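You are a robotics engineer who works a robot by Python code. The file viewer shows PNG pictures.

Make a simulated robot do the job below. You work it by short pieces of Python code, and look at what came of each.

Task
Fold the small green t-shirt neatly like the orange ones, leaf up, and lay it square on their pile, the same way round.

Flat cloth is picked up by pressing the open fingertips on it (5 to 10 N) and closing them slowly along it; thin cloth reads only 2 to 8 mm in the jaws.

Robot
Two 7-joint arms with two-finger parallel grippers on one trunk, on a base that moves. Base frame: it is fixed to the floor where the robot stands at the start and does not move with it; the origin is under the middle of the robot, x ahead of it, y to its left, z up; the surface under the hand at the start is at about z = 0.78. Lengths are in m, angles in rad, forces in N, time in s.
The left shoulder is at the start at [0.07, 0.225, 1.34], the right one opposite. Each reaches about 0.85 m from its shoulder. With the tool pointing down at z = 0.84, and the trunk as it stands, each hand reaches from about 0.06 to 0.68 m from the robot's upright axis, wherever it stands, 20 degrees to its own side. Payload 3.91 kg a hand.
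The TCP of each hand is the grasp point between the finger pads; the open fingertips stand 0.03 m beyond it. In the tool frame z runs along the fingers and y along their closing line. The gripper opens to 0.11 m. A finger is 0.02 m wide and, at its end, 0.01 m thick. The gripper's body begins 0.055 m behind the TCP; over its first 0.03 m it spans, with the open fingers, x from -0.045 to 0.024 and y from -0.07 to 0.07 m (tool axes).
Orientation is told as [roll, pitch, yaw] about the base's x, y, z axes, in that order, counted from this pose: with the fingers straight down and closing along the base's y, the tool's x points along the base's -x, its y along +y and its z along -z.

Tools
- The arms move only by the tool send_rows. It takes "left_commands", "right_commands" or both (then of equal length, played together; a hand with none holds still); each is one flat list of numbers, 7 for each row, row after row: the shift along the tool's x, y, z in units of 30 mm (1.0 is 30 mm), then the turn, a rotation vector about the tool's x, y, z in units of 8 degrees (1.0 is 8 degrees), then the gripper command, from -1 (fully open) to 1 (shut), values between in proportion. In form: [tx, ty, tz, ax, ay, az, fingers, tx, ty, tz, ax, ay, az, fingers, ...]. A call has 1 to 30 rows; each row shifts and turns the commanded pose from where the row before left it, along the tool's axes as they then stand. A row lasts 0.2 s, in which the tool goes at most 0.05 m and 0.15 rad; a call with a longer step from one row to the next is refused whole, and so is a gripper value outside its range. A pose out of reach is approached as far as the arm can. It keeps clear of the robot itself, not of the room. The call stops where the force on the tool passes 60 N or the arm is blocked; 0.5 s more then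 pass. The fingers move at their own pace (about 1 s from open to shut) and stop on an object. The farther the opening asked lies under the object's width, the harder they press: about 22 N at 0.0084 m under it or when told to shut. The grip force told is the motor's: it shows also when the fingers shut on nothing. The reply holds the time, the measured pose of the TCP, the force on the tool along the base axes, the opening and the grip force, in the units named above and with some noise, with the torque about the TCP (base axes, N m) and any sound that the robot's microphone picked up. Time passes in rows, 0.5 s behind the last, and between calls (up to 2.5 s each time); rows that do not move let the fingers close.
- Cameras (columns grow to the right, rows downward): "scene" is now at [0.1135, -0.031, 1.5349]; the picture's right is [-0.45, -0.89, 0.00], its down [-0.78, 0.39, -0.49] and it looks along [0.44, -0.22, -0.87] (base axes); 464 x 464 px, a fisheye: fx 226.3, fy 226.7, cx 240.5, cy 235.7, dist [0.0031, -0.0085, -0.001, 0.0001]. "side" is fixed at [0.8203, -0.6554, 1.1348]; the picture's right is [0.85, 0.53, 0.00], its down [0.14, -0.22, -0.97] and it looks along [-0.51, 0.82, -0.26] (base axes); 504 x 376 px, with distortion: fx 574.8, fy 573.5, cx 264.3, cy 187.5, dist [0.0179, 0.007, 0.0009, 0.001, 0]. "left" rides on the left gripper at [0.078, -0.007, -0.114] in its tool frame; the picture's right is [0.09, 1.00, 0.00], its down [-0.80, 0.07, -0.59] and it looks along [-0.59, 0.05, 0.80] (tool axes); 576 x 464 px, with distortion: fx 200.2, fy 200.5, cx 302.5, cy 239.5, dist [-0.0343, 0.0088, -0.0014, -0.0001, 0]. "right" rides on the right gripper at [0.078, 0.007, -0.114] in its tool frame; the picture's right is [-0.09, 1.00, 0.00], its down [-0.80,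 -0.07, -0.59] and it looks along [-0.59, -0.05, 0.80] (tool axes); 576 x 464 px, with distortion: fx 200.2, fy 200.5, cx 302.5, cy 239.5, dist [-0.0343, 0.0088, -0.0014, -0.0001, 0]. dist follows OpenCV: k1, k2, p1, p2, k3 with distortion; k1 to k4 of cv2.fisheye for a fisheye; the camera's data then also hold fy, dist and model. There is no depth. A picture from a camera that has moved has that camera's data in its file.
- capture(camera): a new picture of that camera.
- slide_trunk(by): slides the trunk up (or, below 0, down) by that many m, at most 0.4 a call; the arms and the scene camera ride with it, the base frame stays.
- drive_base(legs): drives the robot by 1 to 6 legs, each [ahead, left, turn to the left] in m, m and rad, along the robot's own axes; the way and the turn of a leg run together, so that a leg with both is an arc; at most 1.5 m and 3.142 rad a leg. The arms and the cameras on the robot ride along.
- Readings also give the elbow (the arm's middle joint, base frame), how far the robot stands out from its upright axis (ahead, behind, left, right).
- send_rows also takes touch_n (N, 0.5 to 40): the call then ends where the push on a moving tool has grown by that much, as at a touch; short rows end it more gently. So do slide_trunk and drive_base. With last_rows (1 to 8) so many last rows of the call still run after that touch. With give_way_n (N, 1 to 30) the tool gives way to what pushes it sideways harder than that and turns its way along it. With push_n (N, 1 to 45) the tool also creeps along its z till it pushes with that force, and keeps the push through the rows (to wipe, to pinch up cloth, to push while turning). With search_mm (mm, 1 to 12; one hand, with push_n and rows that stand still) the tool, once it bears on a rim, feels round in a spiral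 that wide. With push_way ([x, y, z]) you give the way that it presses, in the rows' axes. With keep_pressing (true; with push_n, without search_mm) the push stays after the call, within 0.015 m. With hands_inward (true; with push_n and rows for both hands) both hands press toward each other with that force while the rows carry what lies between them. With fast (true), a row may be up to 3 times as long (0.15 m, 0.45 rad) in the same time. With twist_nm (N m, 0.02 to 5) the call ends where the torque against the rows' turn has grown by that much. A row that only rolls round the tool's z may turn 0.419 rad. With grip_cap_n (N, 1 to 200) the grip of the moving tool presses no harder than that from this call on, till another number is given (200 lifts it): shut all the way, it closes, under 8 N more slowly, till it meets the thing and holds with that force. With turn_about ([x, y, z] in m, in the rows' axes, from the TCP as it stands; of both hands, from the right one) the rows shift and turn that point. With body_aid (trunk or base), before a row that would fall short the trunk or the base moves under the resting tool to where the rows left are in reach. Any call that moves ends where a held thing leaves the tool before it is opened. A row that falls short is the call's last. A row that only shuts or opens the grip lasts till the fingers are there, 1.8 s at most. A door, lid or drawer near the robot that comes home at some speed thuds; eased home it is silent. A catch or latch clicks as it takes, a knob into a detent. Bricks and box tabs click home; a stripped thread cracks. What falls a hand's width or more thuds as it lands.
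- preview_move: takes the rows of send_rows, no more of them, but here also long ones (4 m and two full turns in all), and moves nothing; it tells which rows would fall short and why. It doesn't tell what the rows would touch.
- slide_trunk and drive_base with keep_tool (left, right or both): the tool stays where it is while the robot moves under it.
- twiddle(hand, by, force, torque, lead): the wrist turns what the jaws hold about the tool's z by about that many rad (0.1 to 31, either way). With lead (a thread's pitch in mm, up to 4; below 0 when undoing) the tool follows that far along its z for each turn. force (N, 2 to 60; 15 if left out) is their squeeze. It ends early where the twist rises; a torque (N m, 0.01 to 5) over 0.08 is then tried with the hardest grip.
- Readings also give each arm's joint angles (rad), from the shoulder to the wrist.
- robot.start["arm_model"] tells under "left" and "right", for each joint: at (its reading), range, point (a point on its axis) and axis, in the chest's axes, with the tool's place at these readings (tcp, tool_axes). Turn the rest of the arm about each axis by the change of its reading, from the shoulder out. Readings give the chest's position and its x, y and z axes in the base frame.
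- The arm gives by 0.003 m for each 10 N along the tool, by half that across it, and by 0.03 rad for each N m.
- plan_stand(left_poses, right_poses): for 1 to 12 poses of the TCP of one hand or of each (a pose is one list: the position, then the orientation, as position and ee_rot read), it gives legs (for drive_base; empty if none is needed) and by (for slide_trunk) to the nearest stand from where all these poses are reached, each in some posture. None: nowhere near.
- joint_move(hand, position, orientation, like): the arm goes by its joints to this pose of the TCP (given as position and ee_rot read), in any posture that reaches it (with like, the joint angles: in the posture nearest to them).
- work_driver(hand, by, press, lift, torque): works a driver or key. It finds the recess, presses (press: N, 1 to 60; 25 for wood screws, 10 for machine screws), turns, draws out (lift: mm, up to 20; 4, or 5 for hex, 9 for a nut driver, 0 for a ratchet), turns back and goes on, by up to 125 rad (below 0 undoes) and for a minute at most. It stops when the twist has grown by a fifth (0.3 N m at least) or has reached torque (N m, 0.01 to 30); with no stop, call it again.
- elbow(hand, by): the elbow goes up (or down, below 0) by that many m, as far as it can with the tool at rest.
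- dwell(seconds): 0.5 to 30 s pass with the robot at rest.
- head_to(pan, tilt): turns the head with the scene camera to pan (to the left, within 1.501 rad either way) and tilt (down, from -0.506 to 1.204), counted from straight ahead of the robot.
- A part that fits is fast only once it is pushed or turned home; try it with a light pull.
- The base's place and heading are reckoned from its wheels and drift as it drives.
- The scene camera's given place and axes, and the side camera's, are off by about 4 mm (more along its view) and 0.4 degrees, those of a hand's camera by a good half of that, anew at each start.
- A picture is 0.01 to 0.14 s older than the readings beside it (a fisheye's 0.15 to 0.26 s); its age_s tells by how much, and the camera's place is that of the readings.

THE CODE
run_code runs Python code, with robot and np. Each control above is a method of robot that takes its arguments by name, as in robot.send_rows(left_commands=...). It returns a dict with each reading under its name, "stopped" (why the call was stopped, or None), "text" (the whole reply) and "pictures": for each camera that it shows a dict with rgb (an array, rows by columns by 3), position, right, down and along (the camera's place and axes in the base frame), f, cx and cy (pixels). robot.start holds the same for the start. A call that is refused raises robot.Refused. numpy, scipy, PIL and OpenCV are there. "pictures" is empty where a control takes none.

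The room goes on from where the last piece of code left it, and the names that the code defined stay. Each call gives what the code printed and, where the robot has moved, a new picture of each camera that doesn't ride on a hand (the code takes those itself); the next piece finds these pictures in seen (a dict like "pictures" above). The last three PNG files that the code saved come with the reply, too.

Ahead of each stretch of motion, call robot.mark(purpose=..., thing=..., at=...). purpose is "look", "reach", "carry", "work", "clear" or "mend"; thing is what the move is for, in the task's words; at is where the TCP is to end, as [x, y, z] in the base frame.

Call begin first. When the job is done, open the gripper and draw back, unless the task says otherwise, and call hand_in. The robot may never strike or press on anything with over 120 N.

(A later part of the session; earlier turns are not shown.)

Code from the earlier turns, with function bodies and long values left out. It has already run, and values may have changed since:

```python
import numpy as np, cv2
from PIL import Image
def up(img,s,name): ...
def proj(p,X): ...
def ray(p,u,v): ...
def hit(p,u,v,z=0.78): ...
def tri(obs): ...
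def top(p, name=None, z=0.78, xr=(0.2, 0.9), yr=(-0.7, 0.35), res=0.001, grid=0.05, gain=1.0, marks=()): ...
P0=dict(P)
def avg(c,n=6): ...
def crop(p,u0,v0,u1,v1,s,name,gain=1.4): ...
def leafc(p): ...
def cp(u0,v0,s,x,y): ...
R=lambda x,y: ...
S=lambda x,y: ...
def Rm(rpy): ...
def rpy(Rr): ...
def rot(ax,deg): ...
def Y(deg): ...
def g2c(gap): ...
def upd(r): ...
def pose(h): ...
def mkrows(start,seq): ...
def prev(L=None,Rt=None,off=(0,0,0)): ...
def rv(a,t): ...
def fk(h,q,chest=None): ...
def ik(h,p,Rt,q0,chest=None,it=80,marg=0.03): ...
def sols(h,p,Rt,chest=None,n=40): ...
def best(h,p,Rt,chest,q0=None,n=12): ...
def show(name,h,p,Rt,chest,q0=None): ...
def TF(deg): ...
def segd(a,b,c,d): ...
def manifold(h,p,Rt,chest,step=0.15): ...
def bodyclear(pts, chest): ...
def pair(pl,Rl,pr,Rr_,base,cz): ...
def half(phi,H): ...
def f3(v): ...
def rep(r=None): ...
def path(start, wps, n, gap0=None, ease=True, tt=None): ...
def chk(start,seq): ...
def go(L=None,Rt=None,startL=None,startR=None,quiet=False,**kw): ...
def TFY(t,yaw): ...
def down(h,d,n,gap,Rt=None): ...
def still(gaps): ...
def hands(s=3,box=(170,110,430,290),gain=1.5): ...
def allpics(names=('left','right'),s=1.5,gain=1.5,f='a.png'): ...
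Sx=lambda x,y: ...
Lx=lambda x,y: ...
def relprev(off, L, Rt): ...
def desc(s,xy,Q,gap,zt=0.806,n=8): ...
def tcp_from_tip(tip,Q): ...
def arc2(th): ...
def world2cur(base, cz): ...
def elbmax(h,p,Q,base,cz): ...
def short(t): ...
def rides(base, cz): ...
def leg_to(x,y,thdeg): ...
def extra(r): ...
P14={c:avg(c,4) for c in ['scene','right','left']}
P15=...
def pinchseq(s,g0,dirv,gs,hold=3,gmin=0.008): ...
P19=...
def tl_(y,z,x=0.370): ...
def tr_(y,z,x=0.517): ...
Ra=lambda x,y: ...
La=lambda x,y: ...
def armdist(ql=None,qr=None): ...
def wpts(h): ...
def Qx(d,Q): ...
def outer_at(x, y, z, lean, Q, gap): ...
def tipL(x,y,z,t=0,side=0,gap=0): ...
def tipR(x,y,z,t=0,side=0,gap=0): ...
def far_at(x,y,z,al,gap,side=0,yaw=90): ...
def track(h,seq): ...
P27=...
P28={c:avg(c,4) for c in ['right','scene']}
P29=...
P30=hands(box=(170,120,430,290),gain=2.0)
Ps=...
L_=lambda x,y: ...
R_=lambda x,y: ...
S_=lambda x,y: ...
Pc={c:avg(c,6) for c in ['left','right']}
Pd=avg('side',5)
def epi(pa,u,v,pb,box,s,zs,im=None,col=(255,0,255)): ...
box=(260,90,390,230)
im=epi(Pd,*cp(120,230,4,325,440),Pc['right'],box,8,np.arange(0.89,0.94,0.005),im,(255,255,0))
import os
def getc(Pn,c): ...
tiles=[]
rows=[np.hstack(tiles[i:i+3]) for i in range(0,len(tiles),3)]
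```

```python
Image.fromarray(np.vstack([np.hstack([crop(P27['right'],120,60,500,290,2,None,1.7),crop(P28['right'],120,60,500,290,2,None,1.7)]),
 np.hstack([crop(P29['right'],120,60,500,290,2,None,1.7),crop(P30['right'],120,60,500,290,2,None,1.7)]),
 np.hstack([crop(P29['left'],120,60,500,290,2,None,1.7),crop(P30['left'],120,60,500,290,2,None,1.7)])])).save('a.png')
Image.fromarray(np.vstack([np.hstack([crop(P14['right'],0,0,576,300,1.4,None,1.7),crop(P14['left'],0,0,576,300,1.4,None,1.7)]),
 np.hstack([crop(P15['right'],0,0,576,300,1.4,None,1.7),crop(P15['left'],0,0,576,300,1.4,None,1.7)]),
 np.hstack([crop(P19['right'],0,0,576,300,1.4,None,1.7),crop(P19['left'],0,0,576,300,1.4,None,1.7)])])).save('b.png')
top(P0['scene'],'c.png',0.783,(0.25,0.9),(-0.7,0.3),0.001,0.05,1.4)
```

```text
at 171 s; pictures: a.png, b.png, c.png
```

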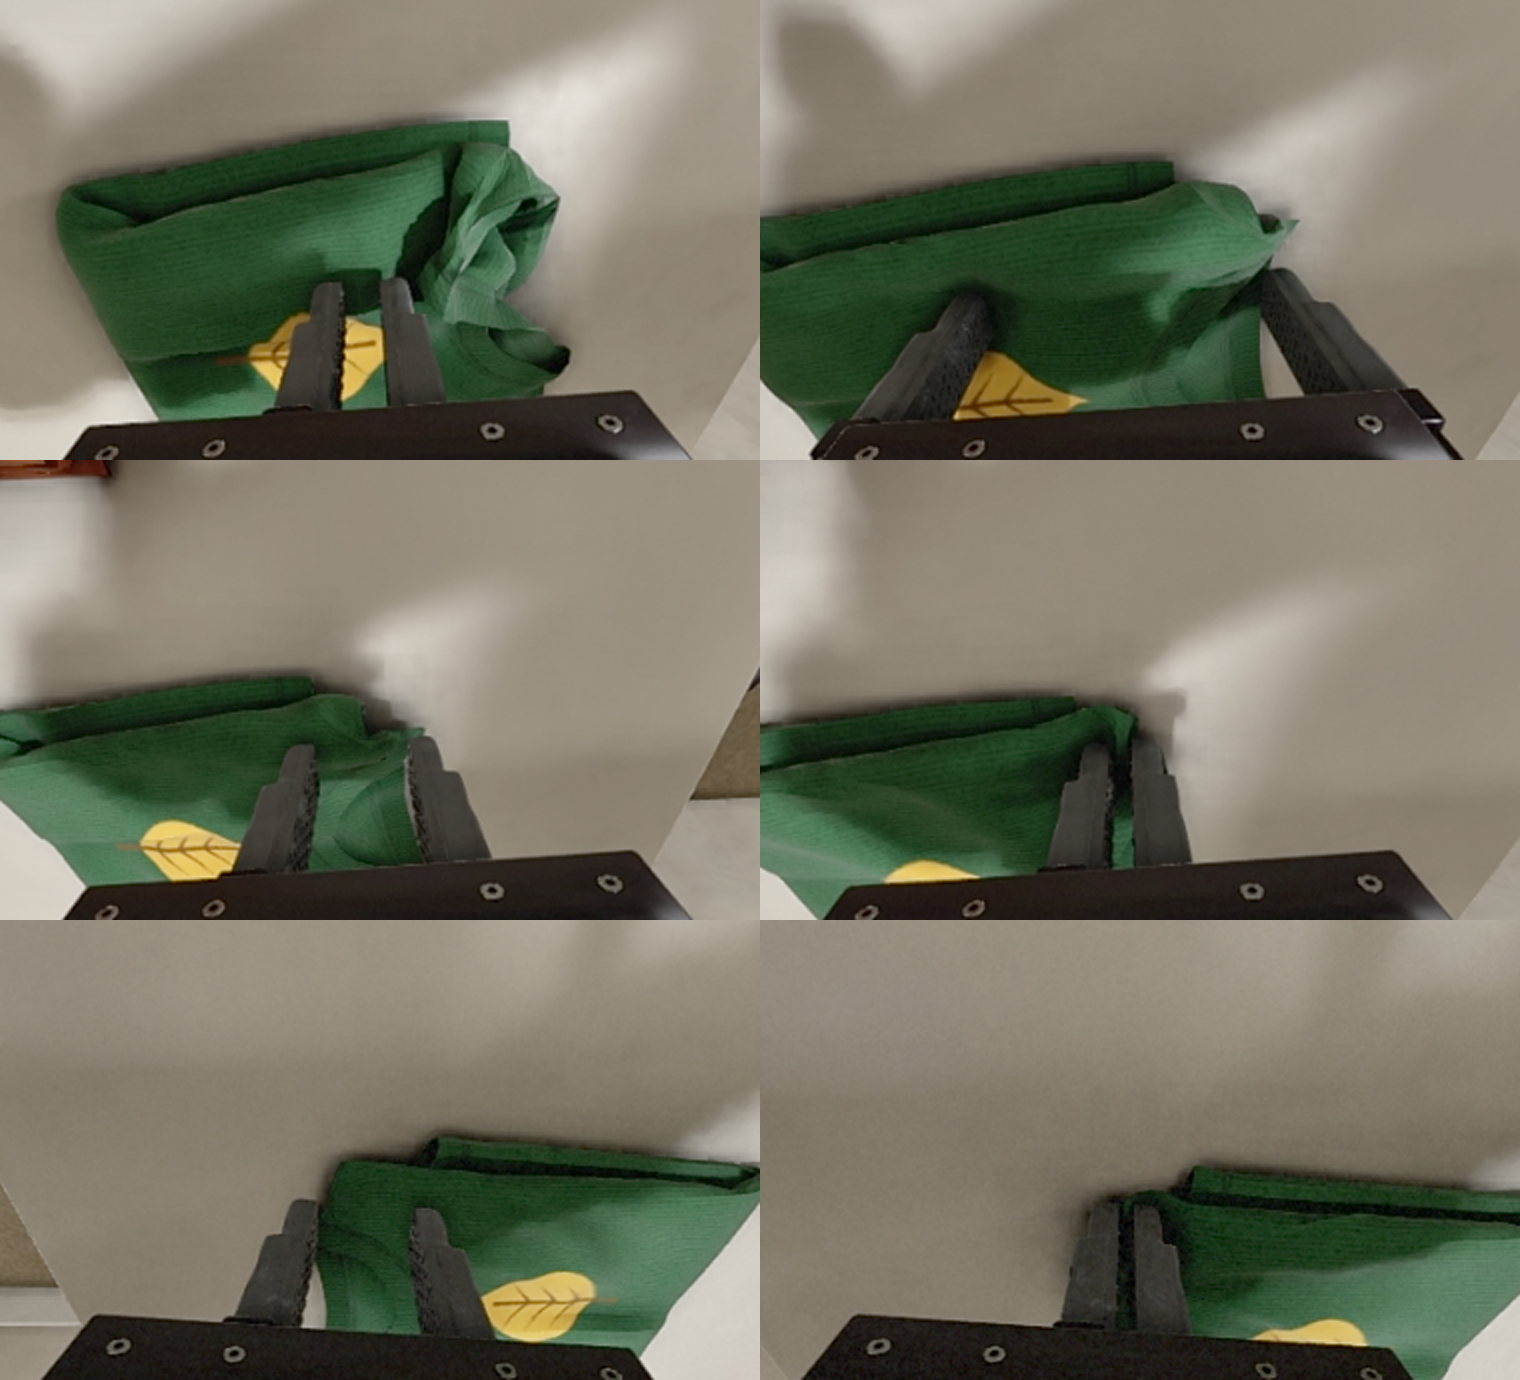

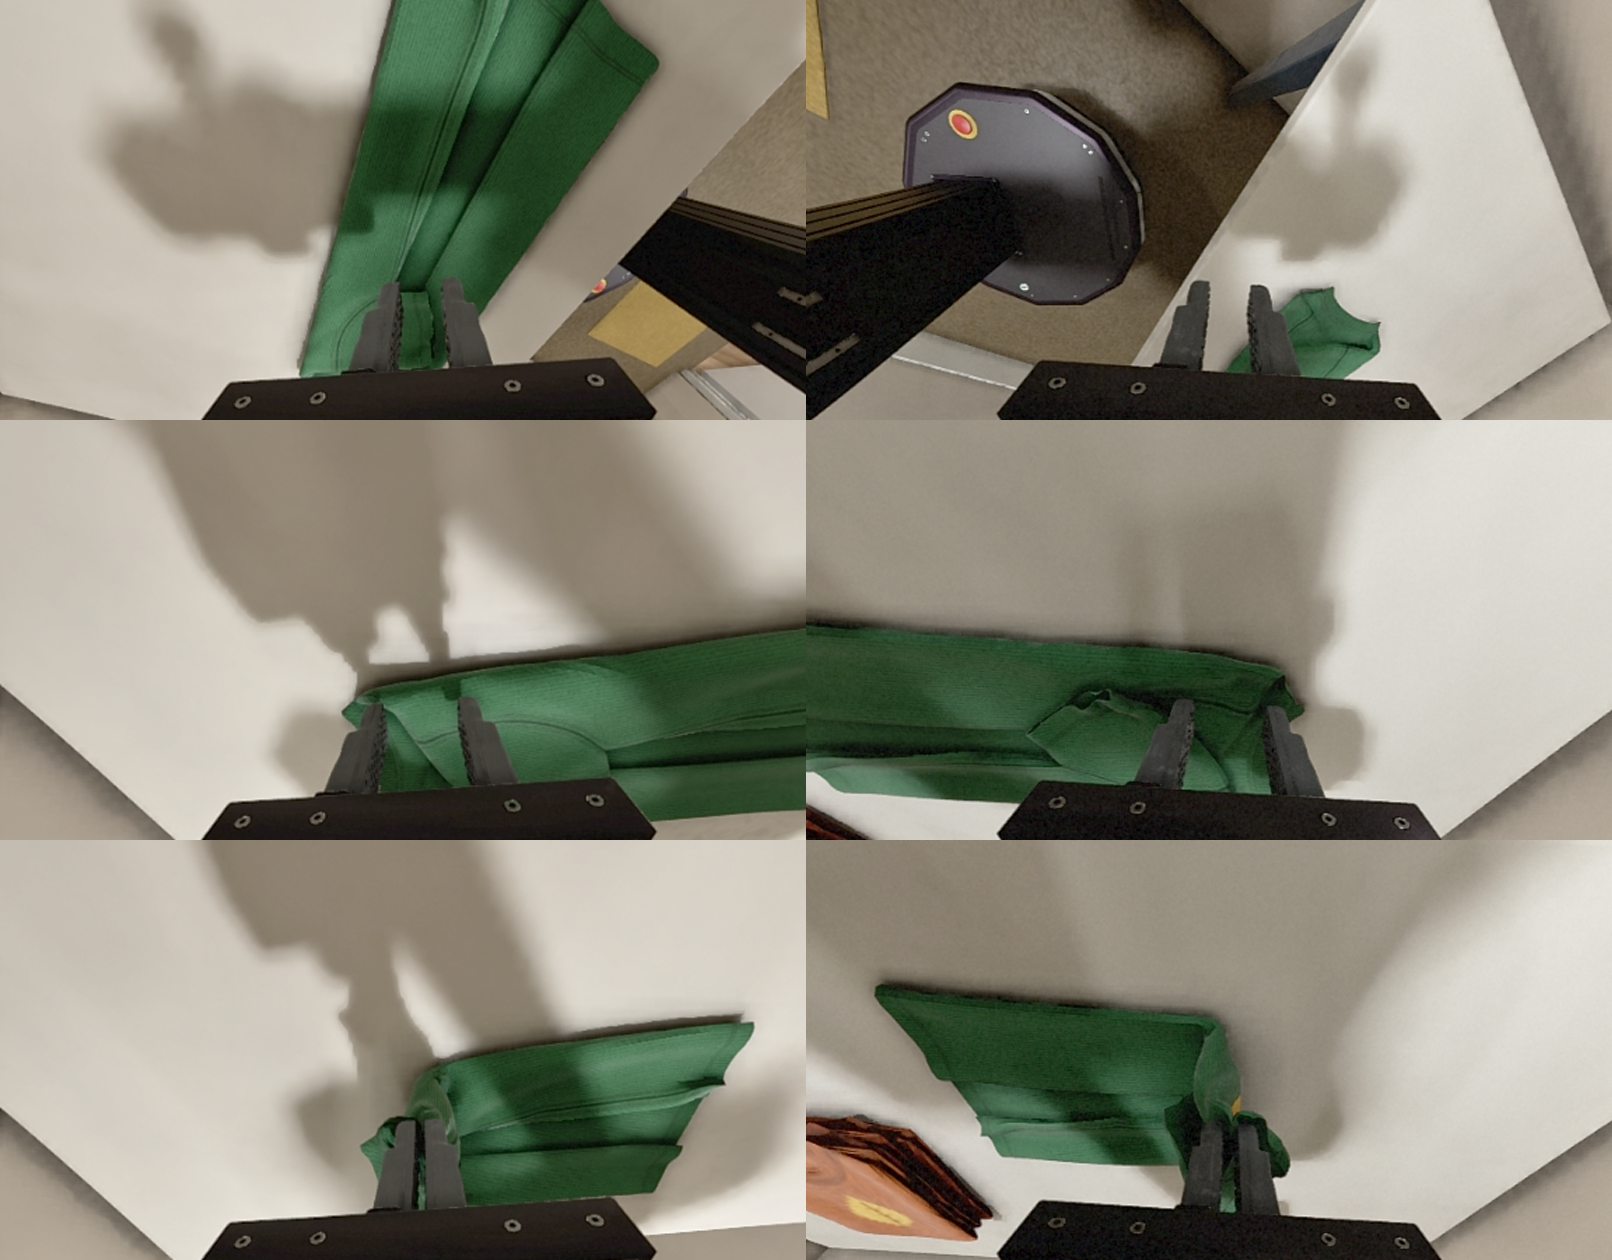

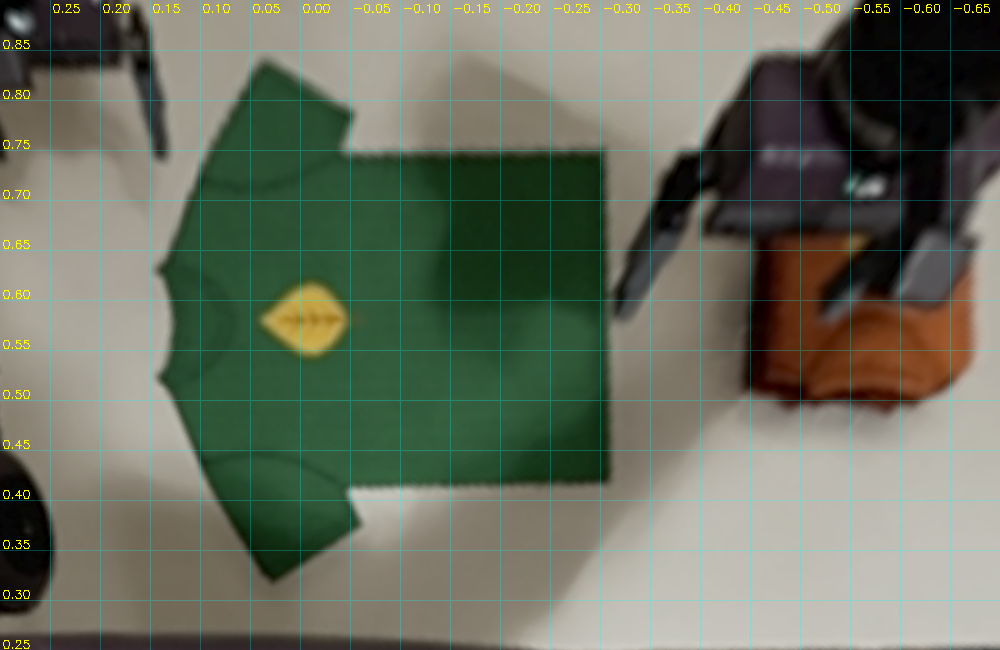

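```python
L=path(pose('left'),[tipL(0.568,-0.203,0.893,23,-4),tipL(0.522,-0.202,0.838,21,-4)],10)
Rt=path(pose('right'),[tipR(0.568,-0.314,0.895,23,13),tipR(0.522,-0.308,0.840,21,16)],10)
t=prev(L,Rt); print(short(t))
L2=L+path(L[-1][:2],[tipL(0.49,-0.203,0.802,18,-4)],6); R2=Rt+path(Rt[-1][:2],[tipR(0.49,-0.338,0.802,18,4)],6)
print(short(prev(L2,R2)))
if 'every row' in t and 'short' not in t:
    robot.mark(purpose='work',thing='green t-shirt',at=[float(v) for v in Rt[-1][0]])
    r=go(L,Rt)
    P32={c:avg(c,4) for c in ['left','right','scene']}
    Image.fromarray(np.vstack([crop(P32['left'],160,100,480,280,4,None,1.6),crop(P32['right'],120,100,440,280,4,None,1.6)])).save('a.png')
    crop(P32['scene'],120,180,230,290,8,'c.png',1.5)
```

```text
every row is in reach
every row is in reach
>> left joints allow a turn about the tool's z of: [4.363, -4.538] | right joints allow a turn about the tool's z of: [0.349, -4.363] | stops so far: 1
left [ 0.5116 -0.1999  0.8663] [ 21.3  -4.1 -90.1] F [1.4 0.7 0.4] gap 0.0034 21.2 q [ 1.25  0.42 -1.92  1.43 -0.76 -0.49  0.92] elb [0.322, 0.055, 1.254]
right [ 0.5108 -0.3155  0.8664] [-21.3 -15.7  89.9] F [-0.1 -0.6 -1.7] gap 0.0034 22.2 q [ 0.11 -0.04 -0.28  1.46 -0.32 -1.12 -0.92] elb [0.102, -0.481, 1.054]
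t 173.6 base [-0.0169, -0.2757, -0.01] chest [-0.0137, -0.2719, 1.3516] out [0.56, 0.26, 0.41, 0.28]
at 174 s; pictures: scene, side, a.png, c.png
```

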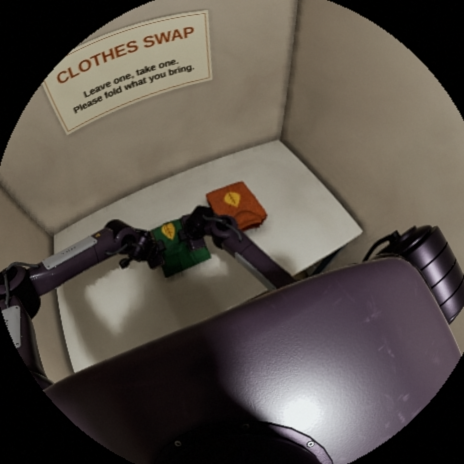

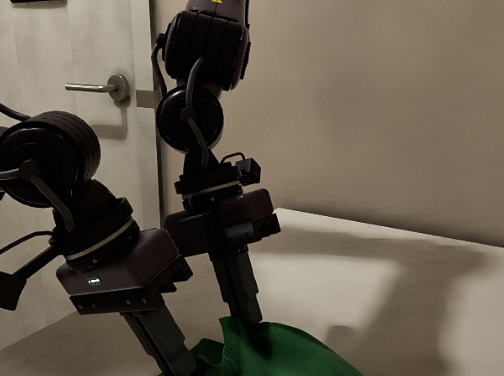

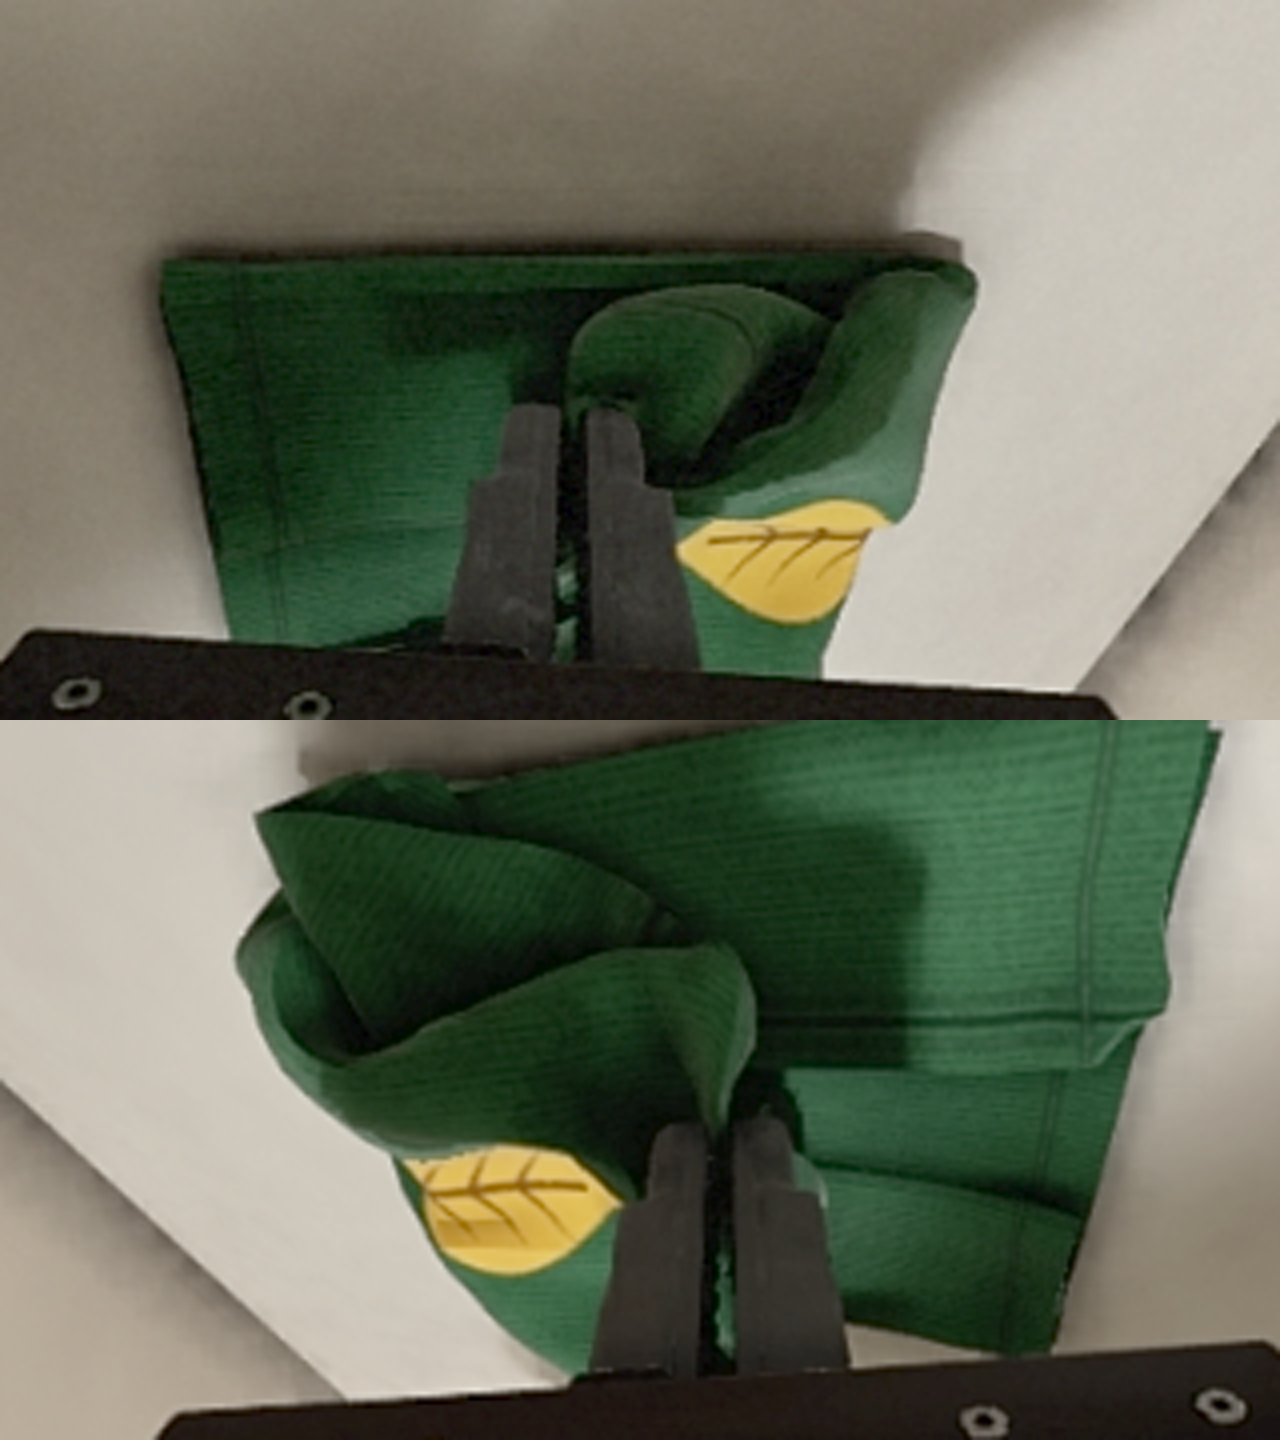

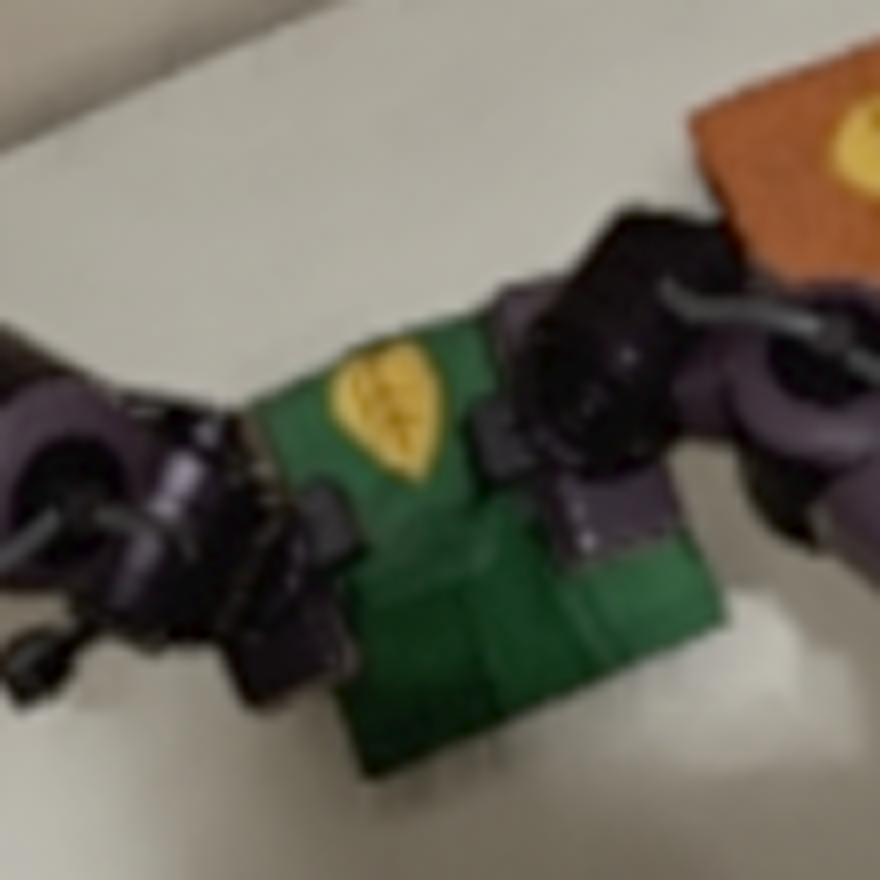

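```python
L_=lambda x,y:(P32['left'],)+cp(160,100,4,x,y)
R_=lambda x,y:(P32['right'],)+cp(120,100,4,x,y-720)
S_=lambda x,y:(P32['scene'],)+cp(120,180,8,x,y)
for n,o in dict(tip=[L_(676,553),R_(622,1203),S_(420,483)],vein1=[L_(770,538),R_(530,1185)],vein2=[L_(828,537),R_(472,1187)],vein3=[L_(866,535),R_(428,1192)]).items():
    X,e=tri(o); print(n,X.round(3),e)
for z in (0.785,0.795,0.805,0.82):
    print(z,'rimL',hit(*L_(978,285),z).round(3),'rimR',hit(*R_(236,962),z).round(3),'sleeve corner',hit(*R_(256,815),z).round(3),'shoulderR',hit(*R_(725,945),z).round(3))
print('hemL',hit(*L_(162,262),0.784).round(3),'hemR',hit(*R_(1222,732),0.784).round(3))
print('leaf material: tip s=',round(0.040+0.307,3),'base s=',round(-0.047+0.307,3))
```

```text
tip [ 0.572 -0.257  0.813] [array([ 0.2, -1.6]), array([2.6, 1.2]), array([ 0.5, -0.9])]
vein1 [ 0.606 -0.261  0.812] [array([0.1, 0. ]), array([ 0.2, -0. ])]
vein2 [ 0.625 -0.261  0.816] [array([0.1, 0. ]), array([ 0.1, -0. ])]
vein3 [ 0.639 -0.261  0.819] [array([1. , 0.4]), array([ 1. , -0.5])]
0.785 rimL [ 0.678 -0.194  0.785] rimR [ 0.705 -0.318  0.785] sleeve corner [ 0.66  -0.359  0.785] shoulderR [ 0.539 -0.323  0.785]
0.795 rimL [ 0.666 -0.189  0.795] rimR [ 0.69  -0.324  0.795] sleeve corner [ 0.648 -0.362  0.795] shoulderR [ 0.534 -0.329  0.795]
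0.805 rimL [ 0.654 -0.185  0.805] rimR [ 0.675 -0.33   0.805] sleeve corner [ 0.635 -0.366  0.805] shoulderR [ 0.529 -0.335  0.805]
0.82 rimL [ 0.636 -0.178  0.82 ] rimR [ 0.652 -0.339  0.82 ] sleeve corner [ 0.617 -0.372  0.82 ] shoulderR [ 0.522 -0.344  0.82 ]
hemL [ 0.45  -0.182  0.784] hemR [ 0.445 -0.36   0.784]
leaf material: tip s= 0.347 base s= 0.26
at 174 s; pictures: none, as the robot has not moved
```

```python
L=path(pose('left'),[tipL(0.503,-0.202,0.828,20,-4),tipL(0.490,-0.203,0.803,17,-4)],8)
Rt=path(pose('right'),[tipR(0.503,-0.320,0.826,20,11),tipR(0.490,-0.337,0.803,17,5)],8)
t=prev(L,Rt); print(short(t))
if 'every row' in t and 'short' not in t:
    robot.mark(purpose='work',thing='green t-shirt',at=[float(v) for v in Rt[-1][0]])
    r=go(L,Rt)
    P33={c:avg(c,4) for c in ['left','right','scene']}
    Image.fromarray(np.vstack([crop(P33['left'],180,100,500,280,4,None,1.6),crop(P33['right'],100,100,420,280,4,None,1.6)])).save('a.png')
    crop(P33['scene'],120,180,280,300,6,'c.png',1.5)
```

```text
every row is in reach
>> left joints allow a turn about the tool's z of: [4.363, -4.538] | right joints allow a turn about the tool's z of: [1.222, -4.363] | stops so far: 1
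left [ 0.4819 -0.2013  0.8316] [ 16.9  -3.8 -89.8] F [ 2.1 -0.7  0.9] gap 0.0034 21.4 q [ 1.19  0.39 -1.95  1.39 -0.76 -0.46  0.93] elb [0.318, 0.047, 1.238]
right [ 0.4809 -0.3394  0.8322] [-16.7  -5.2  90. ] F [ 1.8 -0.2 -1.1] gap 0.0034 22.6 q [ 0.12  0.08 -0.45  1.44 -0.21 -1.2  -0.9 ] elb [0.104, -0.514, 1.054]
t 175.7 base [-0.0169, -0.2757, -0.01] chest [-0.0137, -0.272, 1.3517] out [0.54, 0.26, 0.4, 0.31]
at 176 s; pictures: scene, side, a.png, c.png
```

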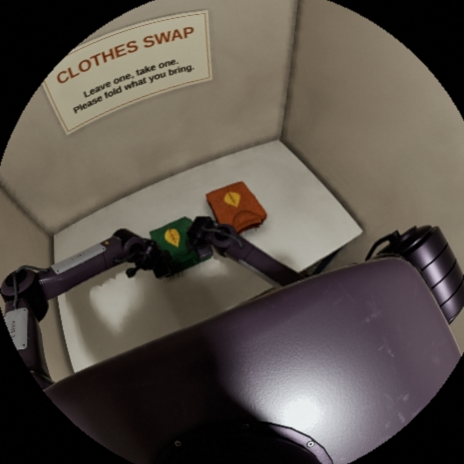

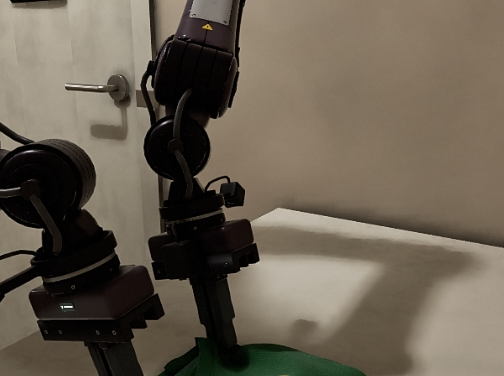

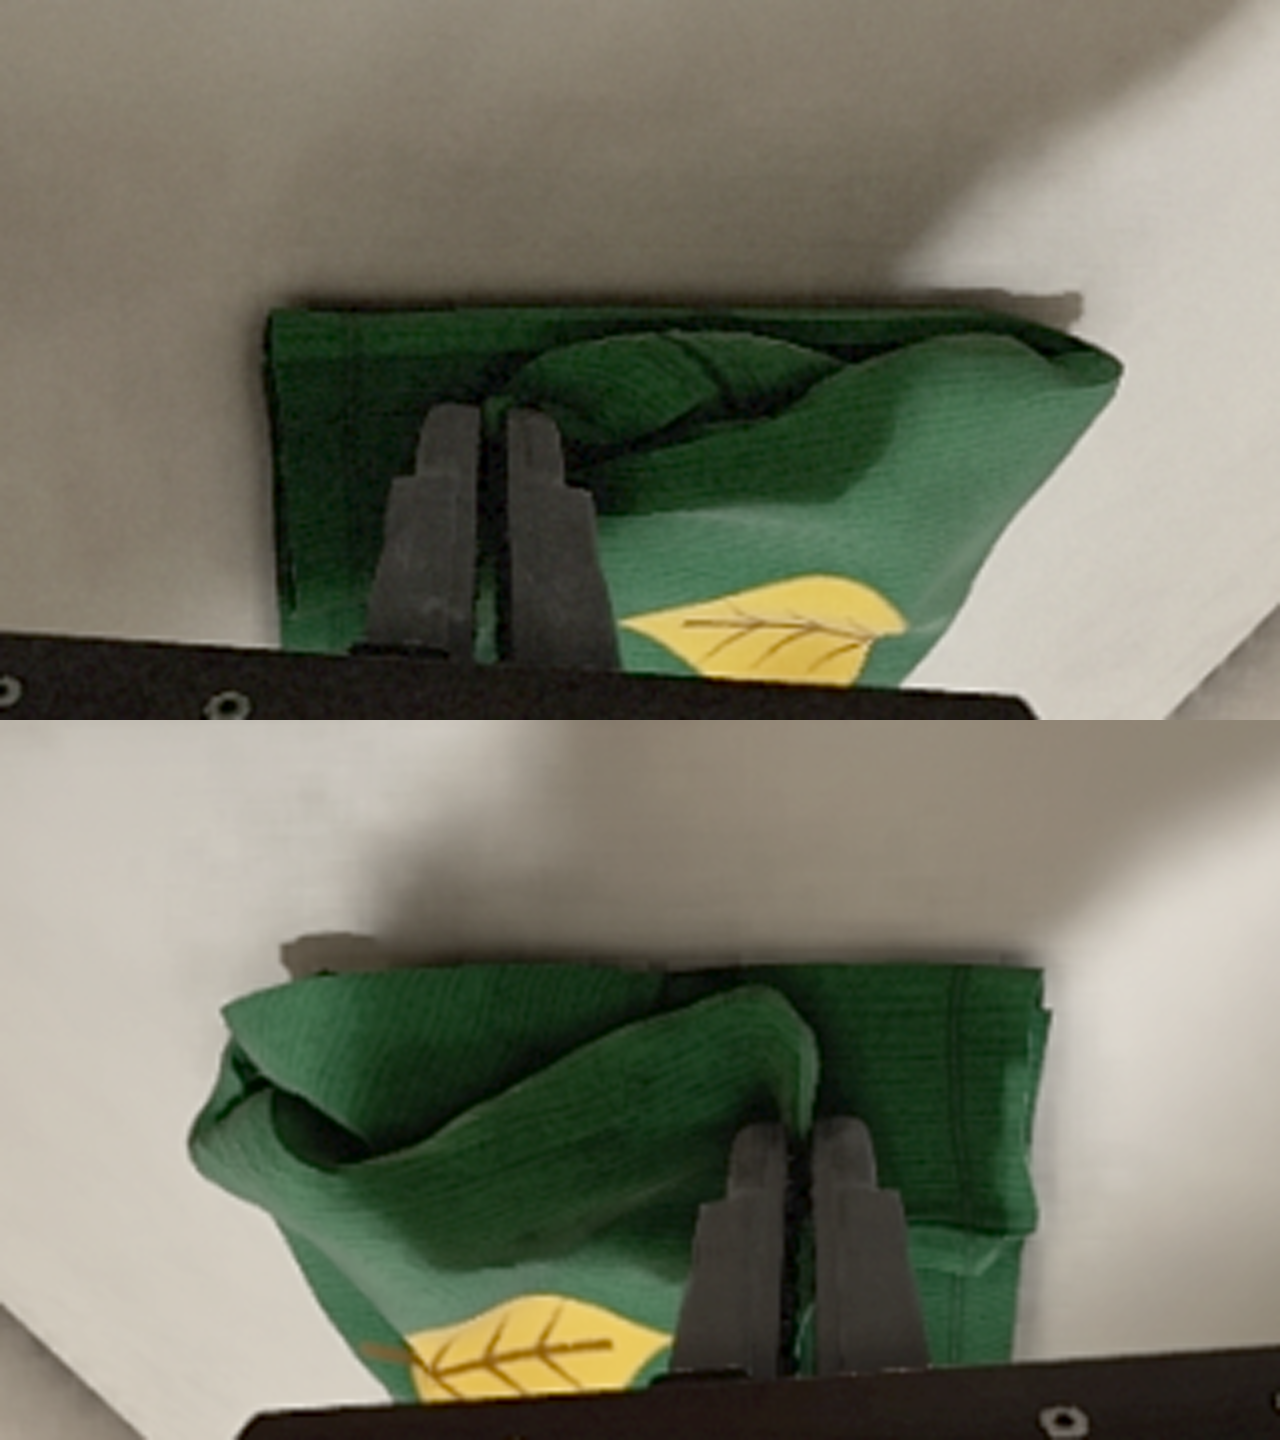

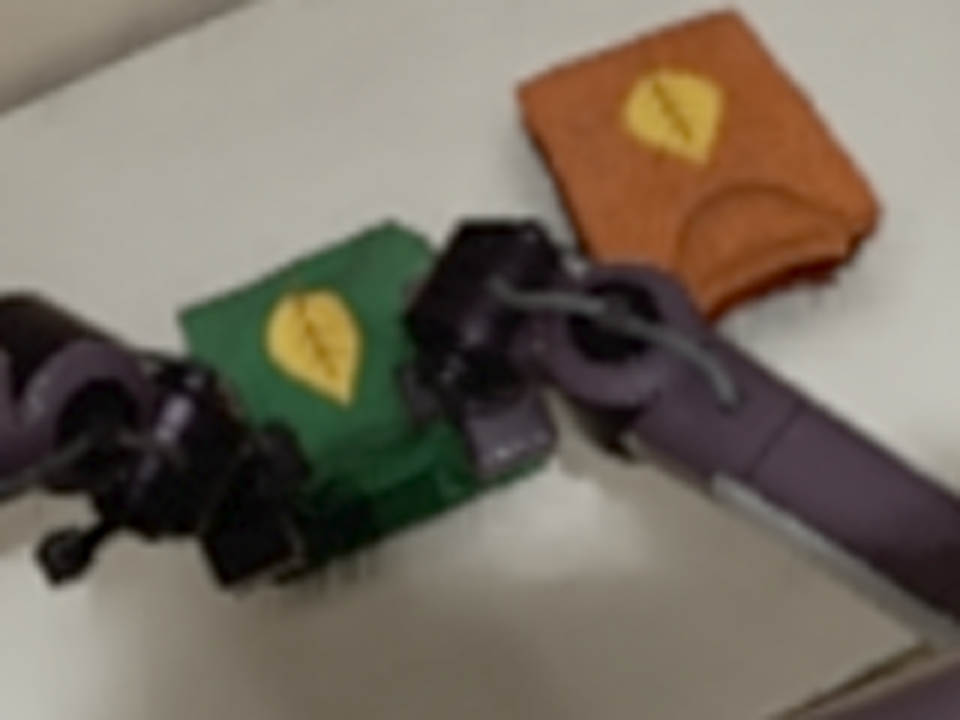

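```python
L_=lambda x,y:(P33['left'],)+cp(180,100,4,x,y)
R_=lambda x,y:(P33['right'],)+cp(100,100,4,x,y-720)
S_=lambda x,y:(P33['scene'],)+cp(120,180,6,x,y)
for n,o in dict(tip=[L_(618,623),R_(675,1338),S_(346,406)],vein0=[L_(686,624),R_(610,1345)],vein1=[L_(762,624),R_(545,1350)],vein2=[L_(815,628),R_(492,1360)],vein3=[L_(860,635),R_(440,1370)]).items():
    X,e=tri(o); print(n,X.round(3),e)
print('rimL',tri([L_(1123,372),S_(178,322)]))
print('rimR',tri([R_(190,1145),S_(395,222)]))
for z in (0.795,0.805,0.82):
    print(z,'rimL',hit(*L_(1123,372),z).round(3),'rimR',hit(*R_(190,1145),z).round(3),'sleeve corner',hit(*R_(222,1010),z).round(3),'shoulderR',hit(*R_(770,987),z).round(3))
print('hemL',hit(*L_(270,312),0.785).round(3),'hemR',hit(*R_(1042,968),0.785).round(3))
a=top(P33['scene'],None,0.81,(0.40,0.75),(-0.42,-0.13),0.0005,0.05,1.5)
b=top(P33['scene'],None,0.835,(0.43,0.78),(-0.67,-0.38),0.0005,0.05,1.5)
Image.fromarray(np.hstack([a,b])).save('a.png')
Pd=avg('side',5); crop(Pd,80,290,400,376,4,'b.png',1.8)
```

```text
tip [ 0.539 -0.265  0.795] [array([ 2.1, -1.7]), array([1.4, 2. ]), array([ 1. , -0.2])]
vein0 [ 0.558 -0.268  0.8  ] [array([1. , 0.4]), array([ 1. , -0.4])]
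vein1 [ 0.578 -0.266  0.805] [array([0.2, 0.1]), array([ 0.2, -0.1])]
vein2 [ 0.593 -0.265  0.81 ] [array([0.7, 0.4]), array([ 0.6, -0.3])]
vein3 [ 0.606 -0.266  0.816] [array([1.6, 0.9]), array([ 1.6, -0.8])]
rimL (array([ 0.63368058, -0.18017231,  0.82058319]), [array([ 2.6, -0.8]), array([0.4, 0.2])])
rimR (array([ 0.64361697, -0.33888211,  0.81701454]), [array([2. , 0.7]), array([ 0.2, -0.4])])
0.795 rimL [ 0.674 -0.196  0.795] rimR [ 0.685 -0.323  0.795] sleeve corner [ 0.639 -0.364  0.795] shoulderR [ 0.496 -0.369  0.795]
0.805 rimL [ 0.657 -0.19   0.805] rimR [ 0.667 -0.331  0.805] sleeve corner [ 0.624 -0.369  0.805] shoulderR [ 0.492 -0.373  0.805]
0.82 rimL [ 0.632 -0.181  0.82 ] rimR [ 0.641 -0.342  0.82 ] sleeve corner [ 0.603 -0.376  0.82 ] shoulderR [ 0.486 -0.38   0.82 ]
hemL [ 0.45  -0.181  0.785] hemR [ 0.448 -0.369  0.785]
at 176 s; pictures: a.png, b.png
```

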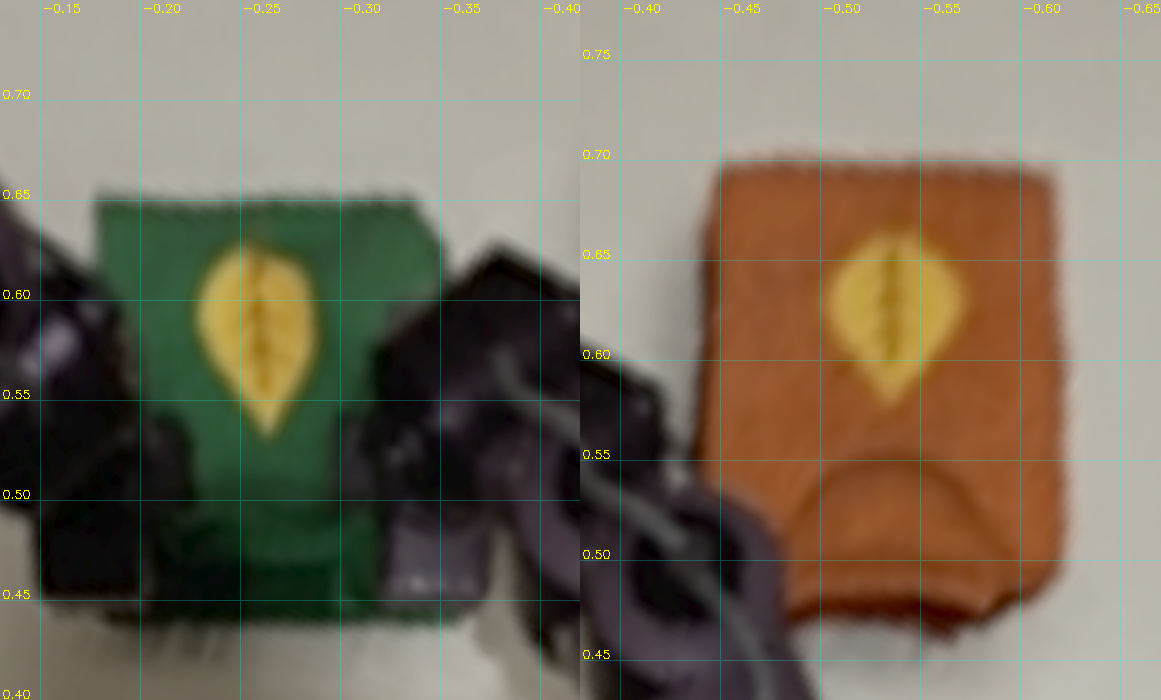

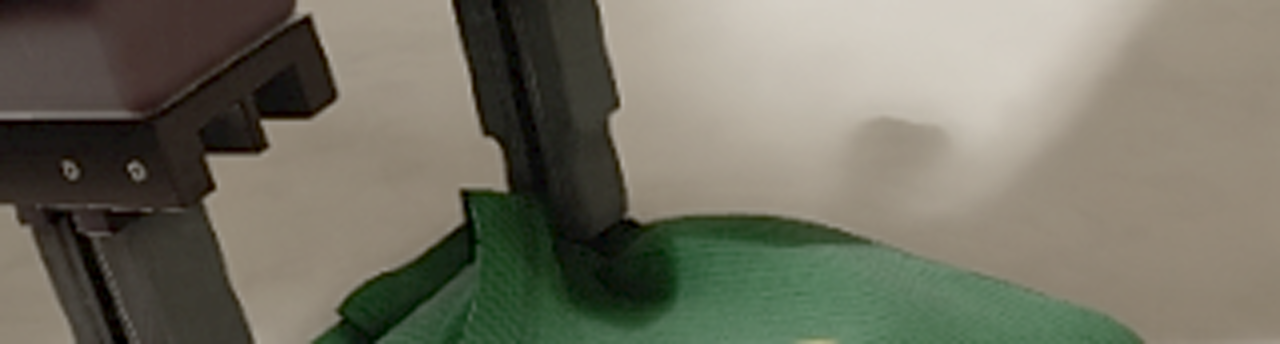

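```python
def far_in(x,y,z,t,gap,side,yaw):
    Q=rot([1,0,0],side)@TFY(t,yaw); e=Q[:,1]*np.sign(Q[0,1])
    return tcp_from_tip(np.array([x,y,z])-e*(gap/2),Q),Q,gap
gs=[0.012,0.024,0.036,0.048,0.058,0.058,0.058]
ts=[16,14,12,10,8.5,8,8]
L=[];Rt=[]
for i,(g,t_) in enumerate(zip(gs,ts)):
    u=min(1,(i+1)/5)
    gl=([0.0034]+gs)[i]*0.5+g*0.5   # arm follows the slightly late fingers
    a=far_in(0.493+0.002*u,-0.203,0.8045,t_,gl,-4+3*u,-90); L.append((a[0],a[1],g))
    b=far_in(0.492+0.003*u,-0.337-0.008*u,0.8045,t_,gl,5-4*u,90); Rt.append((b[0],b[1],g))
t=prev(L,Rt); print(short(t)); print(armdist())
if 'every row' in t and 'short' not in t:
    robot.mark(purpose='reach',thing='green t-shirt',at=[float(v) for v in Rt[-1][0]])
    r=go(L,Rt); print(armdist())
    P34={c:avg(c,4) for c in ['left','right','scene']}
    Image.fromarray(np.vstack([crop(P34['left'],200,100,520,280,4,None,1.7),crop(P34['right'],80,100,400,280,4,None,1.7)])).save('a.png')
    crop(P34['scene'],120,180,280,300,6,'c.png',1.5)
```

```text
every row is in reach
0.138
>> left joints allow a turn about the tool's z of: [4.363, -4.712] | right joints allow a turn about the tool's z of: [1.571, -4.363] | stops so far: 1
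left [ 0.4618 -0.2019  0.83  ] [  8.2  -0.9 -90.2] F [1.5 0.3 0.3] gap 0.0582 0.0 q [ 1.19  0.34 -1.91  1.32 -0.94 -0.35  0.96] elb [0.323, 0.03, 1.236]
right [ 0.4626 -0.3454  0.8297] [-8.1 -1.  90.2] F [ 1.  -0.8 -0.8] gap 0.058 0.1 q [ 0.14  0.04 -0.42  1.41 -0.25 -1.38 -0.92] elb [0.111, -0.501, 1.055]
t 177.2 base [-0.017, -0.2757, -0.01] chest [-0.014, -0.2719, 1.3517] out [0.53, 0.26, 0.38, 0.29]
0.144
at 177 s; pictures: scene, side, a.png, c.png
```

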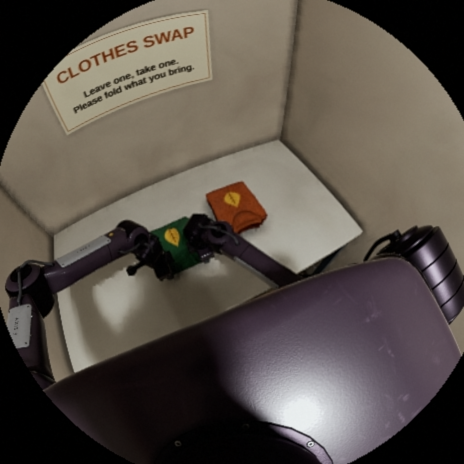

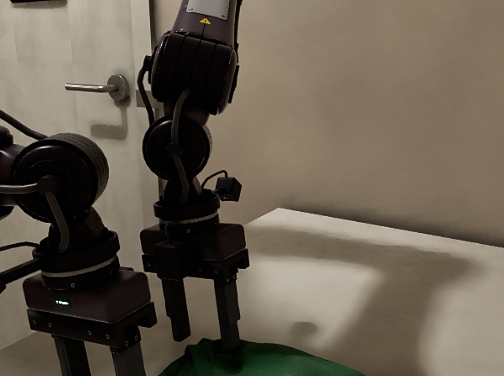

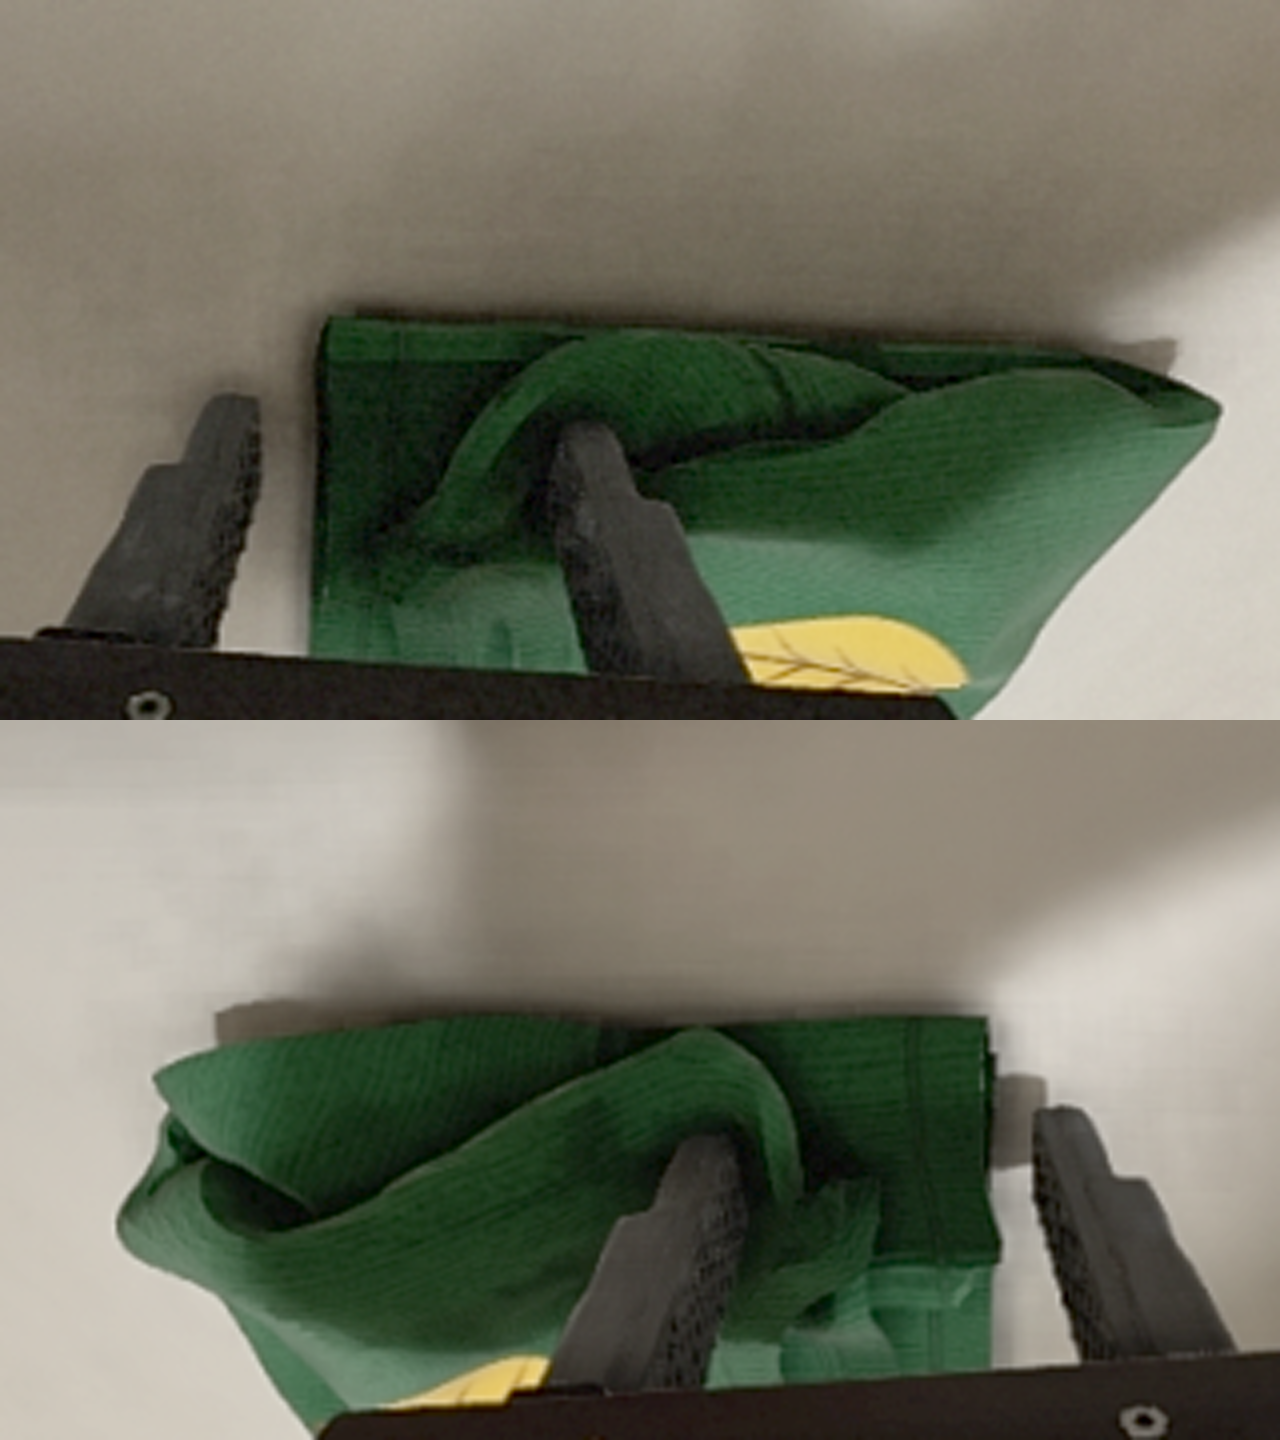

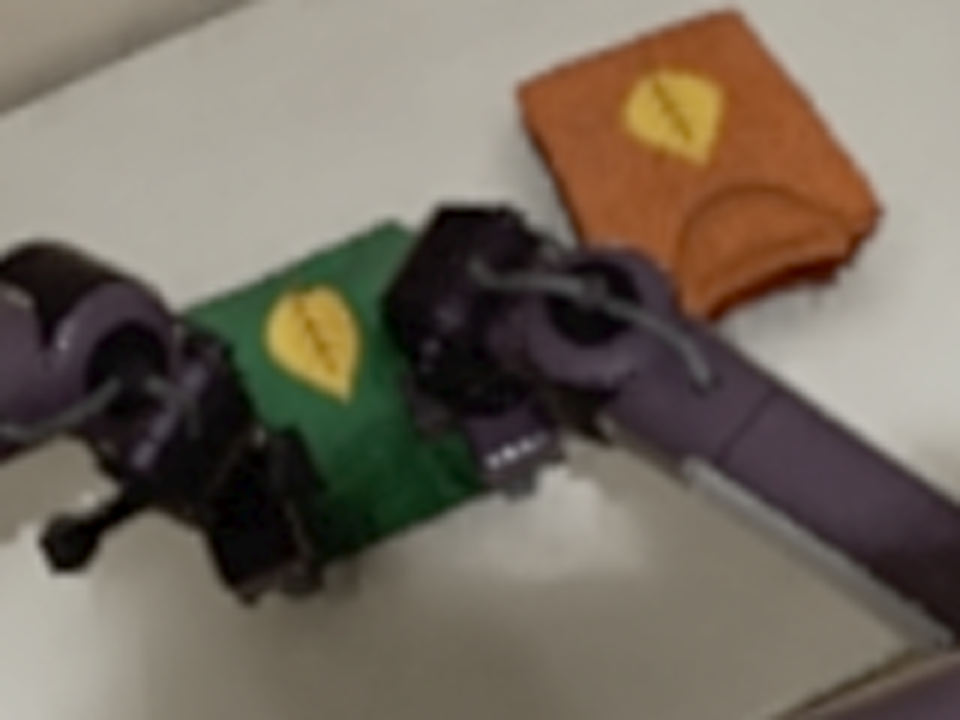

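```python
P34={c:avg(c,8) for c in ['left','right','scene','side']}
def enh(im):
    lab=cv2.cvtColor(im,cv2.COLOR_RGB2LAB); lab[...,0]=cv2.createCLAHE(3.0,(4,4)).apply(lab[...,0]); return cv2.cvtColor(lab,cv2.COLOR_LAB2RGB)
Image.fromarray(enh(crop(P34['left'],265,165,515,285,6,None,1.9))).save('a.png')
Image.fromarray(enh(crop(P34['right'],100,160,350,285,6,None,1.9))).save('b.png')
a=top(P34['left'],None,0.80,(0.42,0.70),(-0.30,-0.15),0.0004,0.05,1.9)
b=top(P34['right'],None,0.80,(0.42,0.70),(-0.40,-0.25),0.0004,0.05,1.9)
c=top(P34['scene'],None,0.805,(0.42,0.70),(-0.40,-0.15),0.0004,0.05,1.9)
Image.fromarray(np.hstack([a,b,c])).save('c.png')
```

```text
at 177 s; pictures: a.png, b.png, c.png
```

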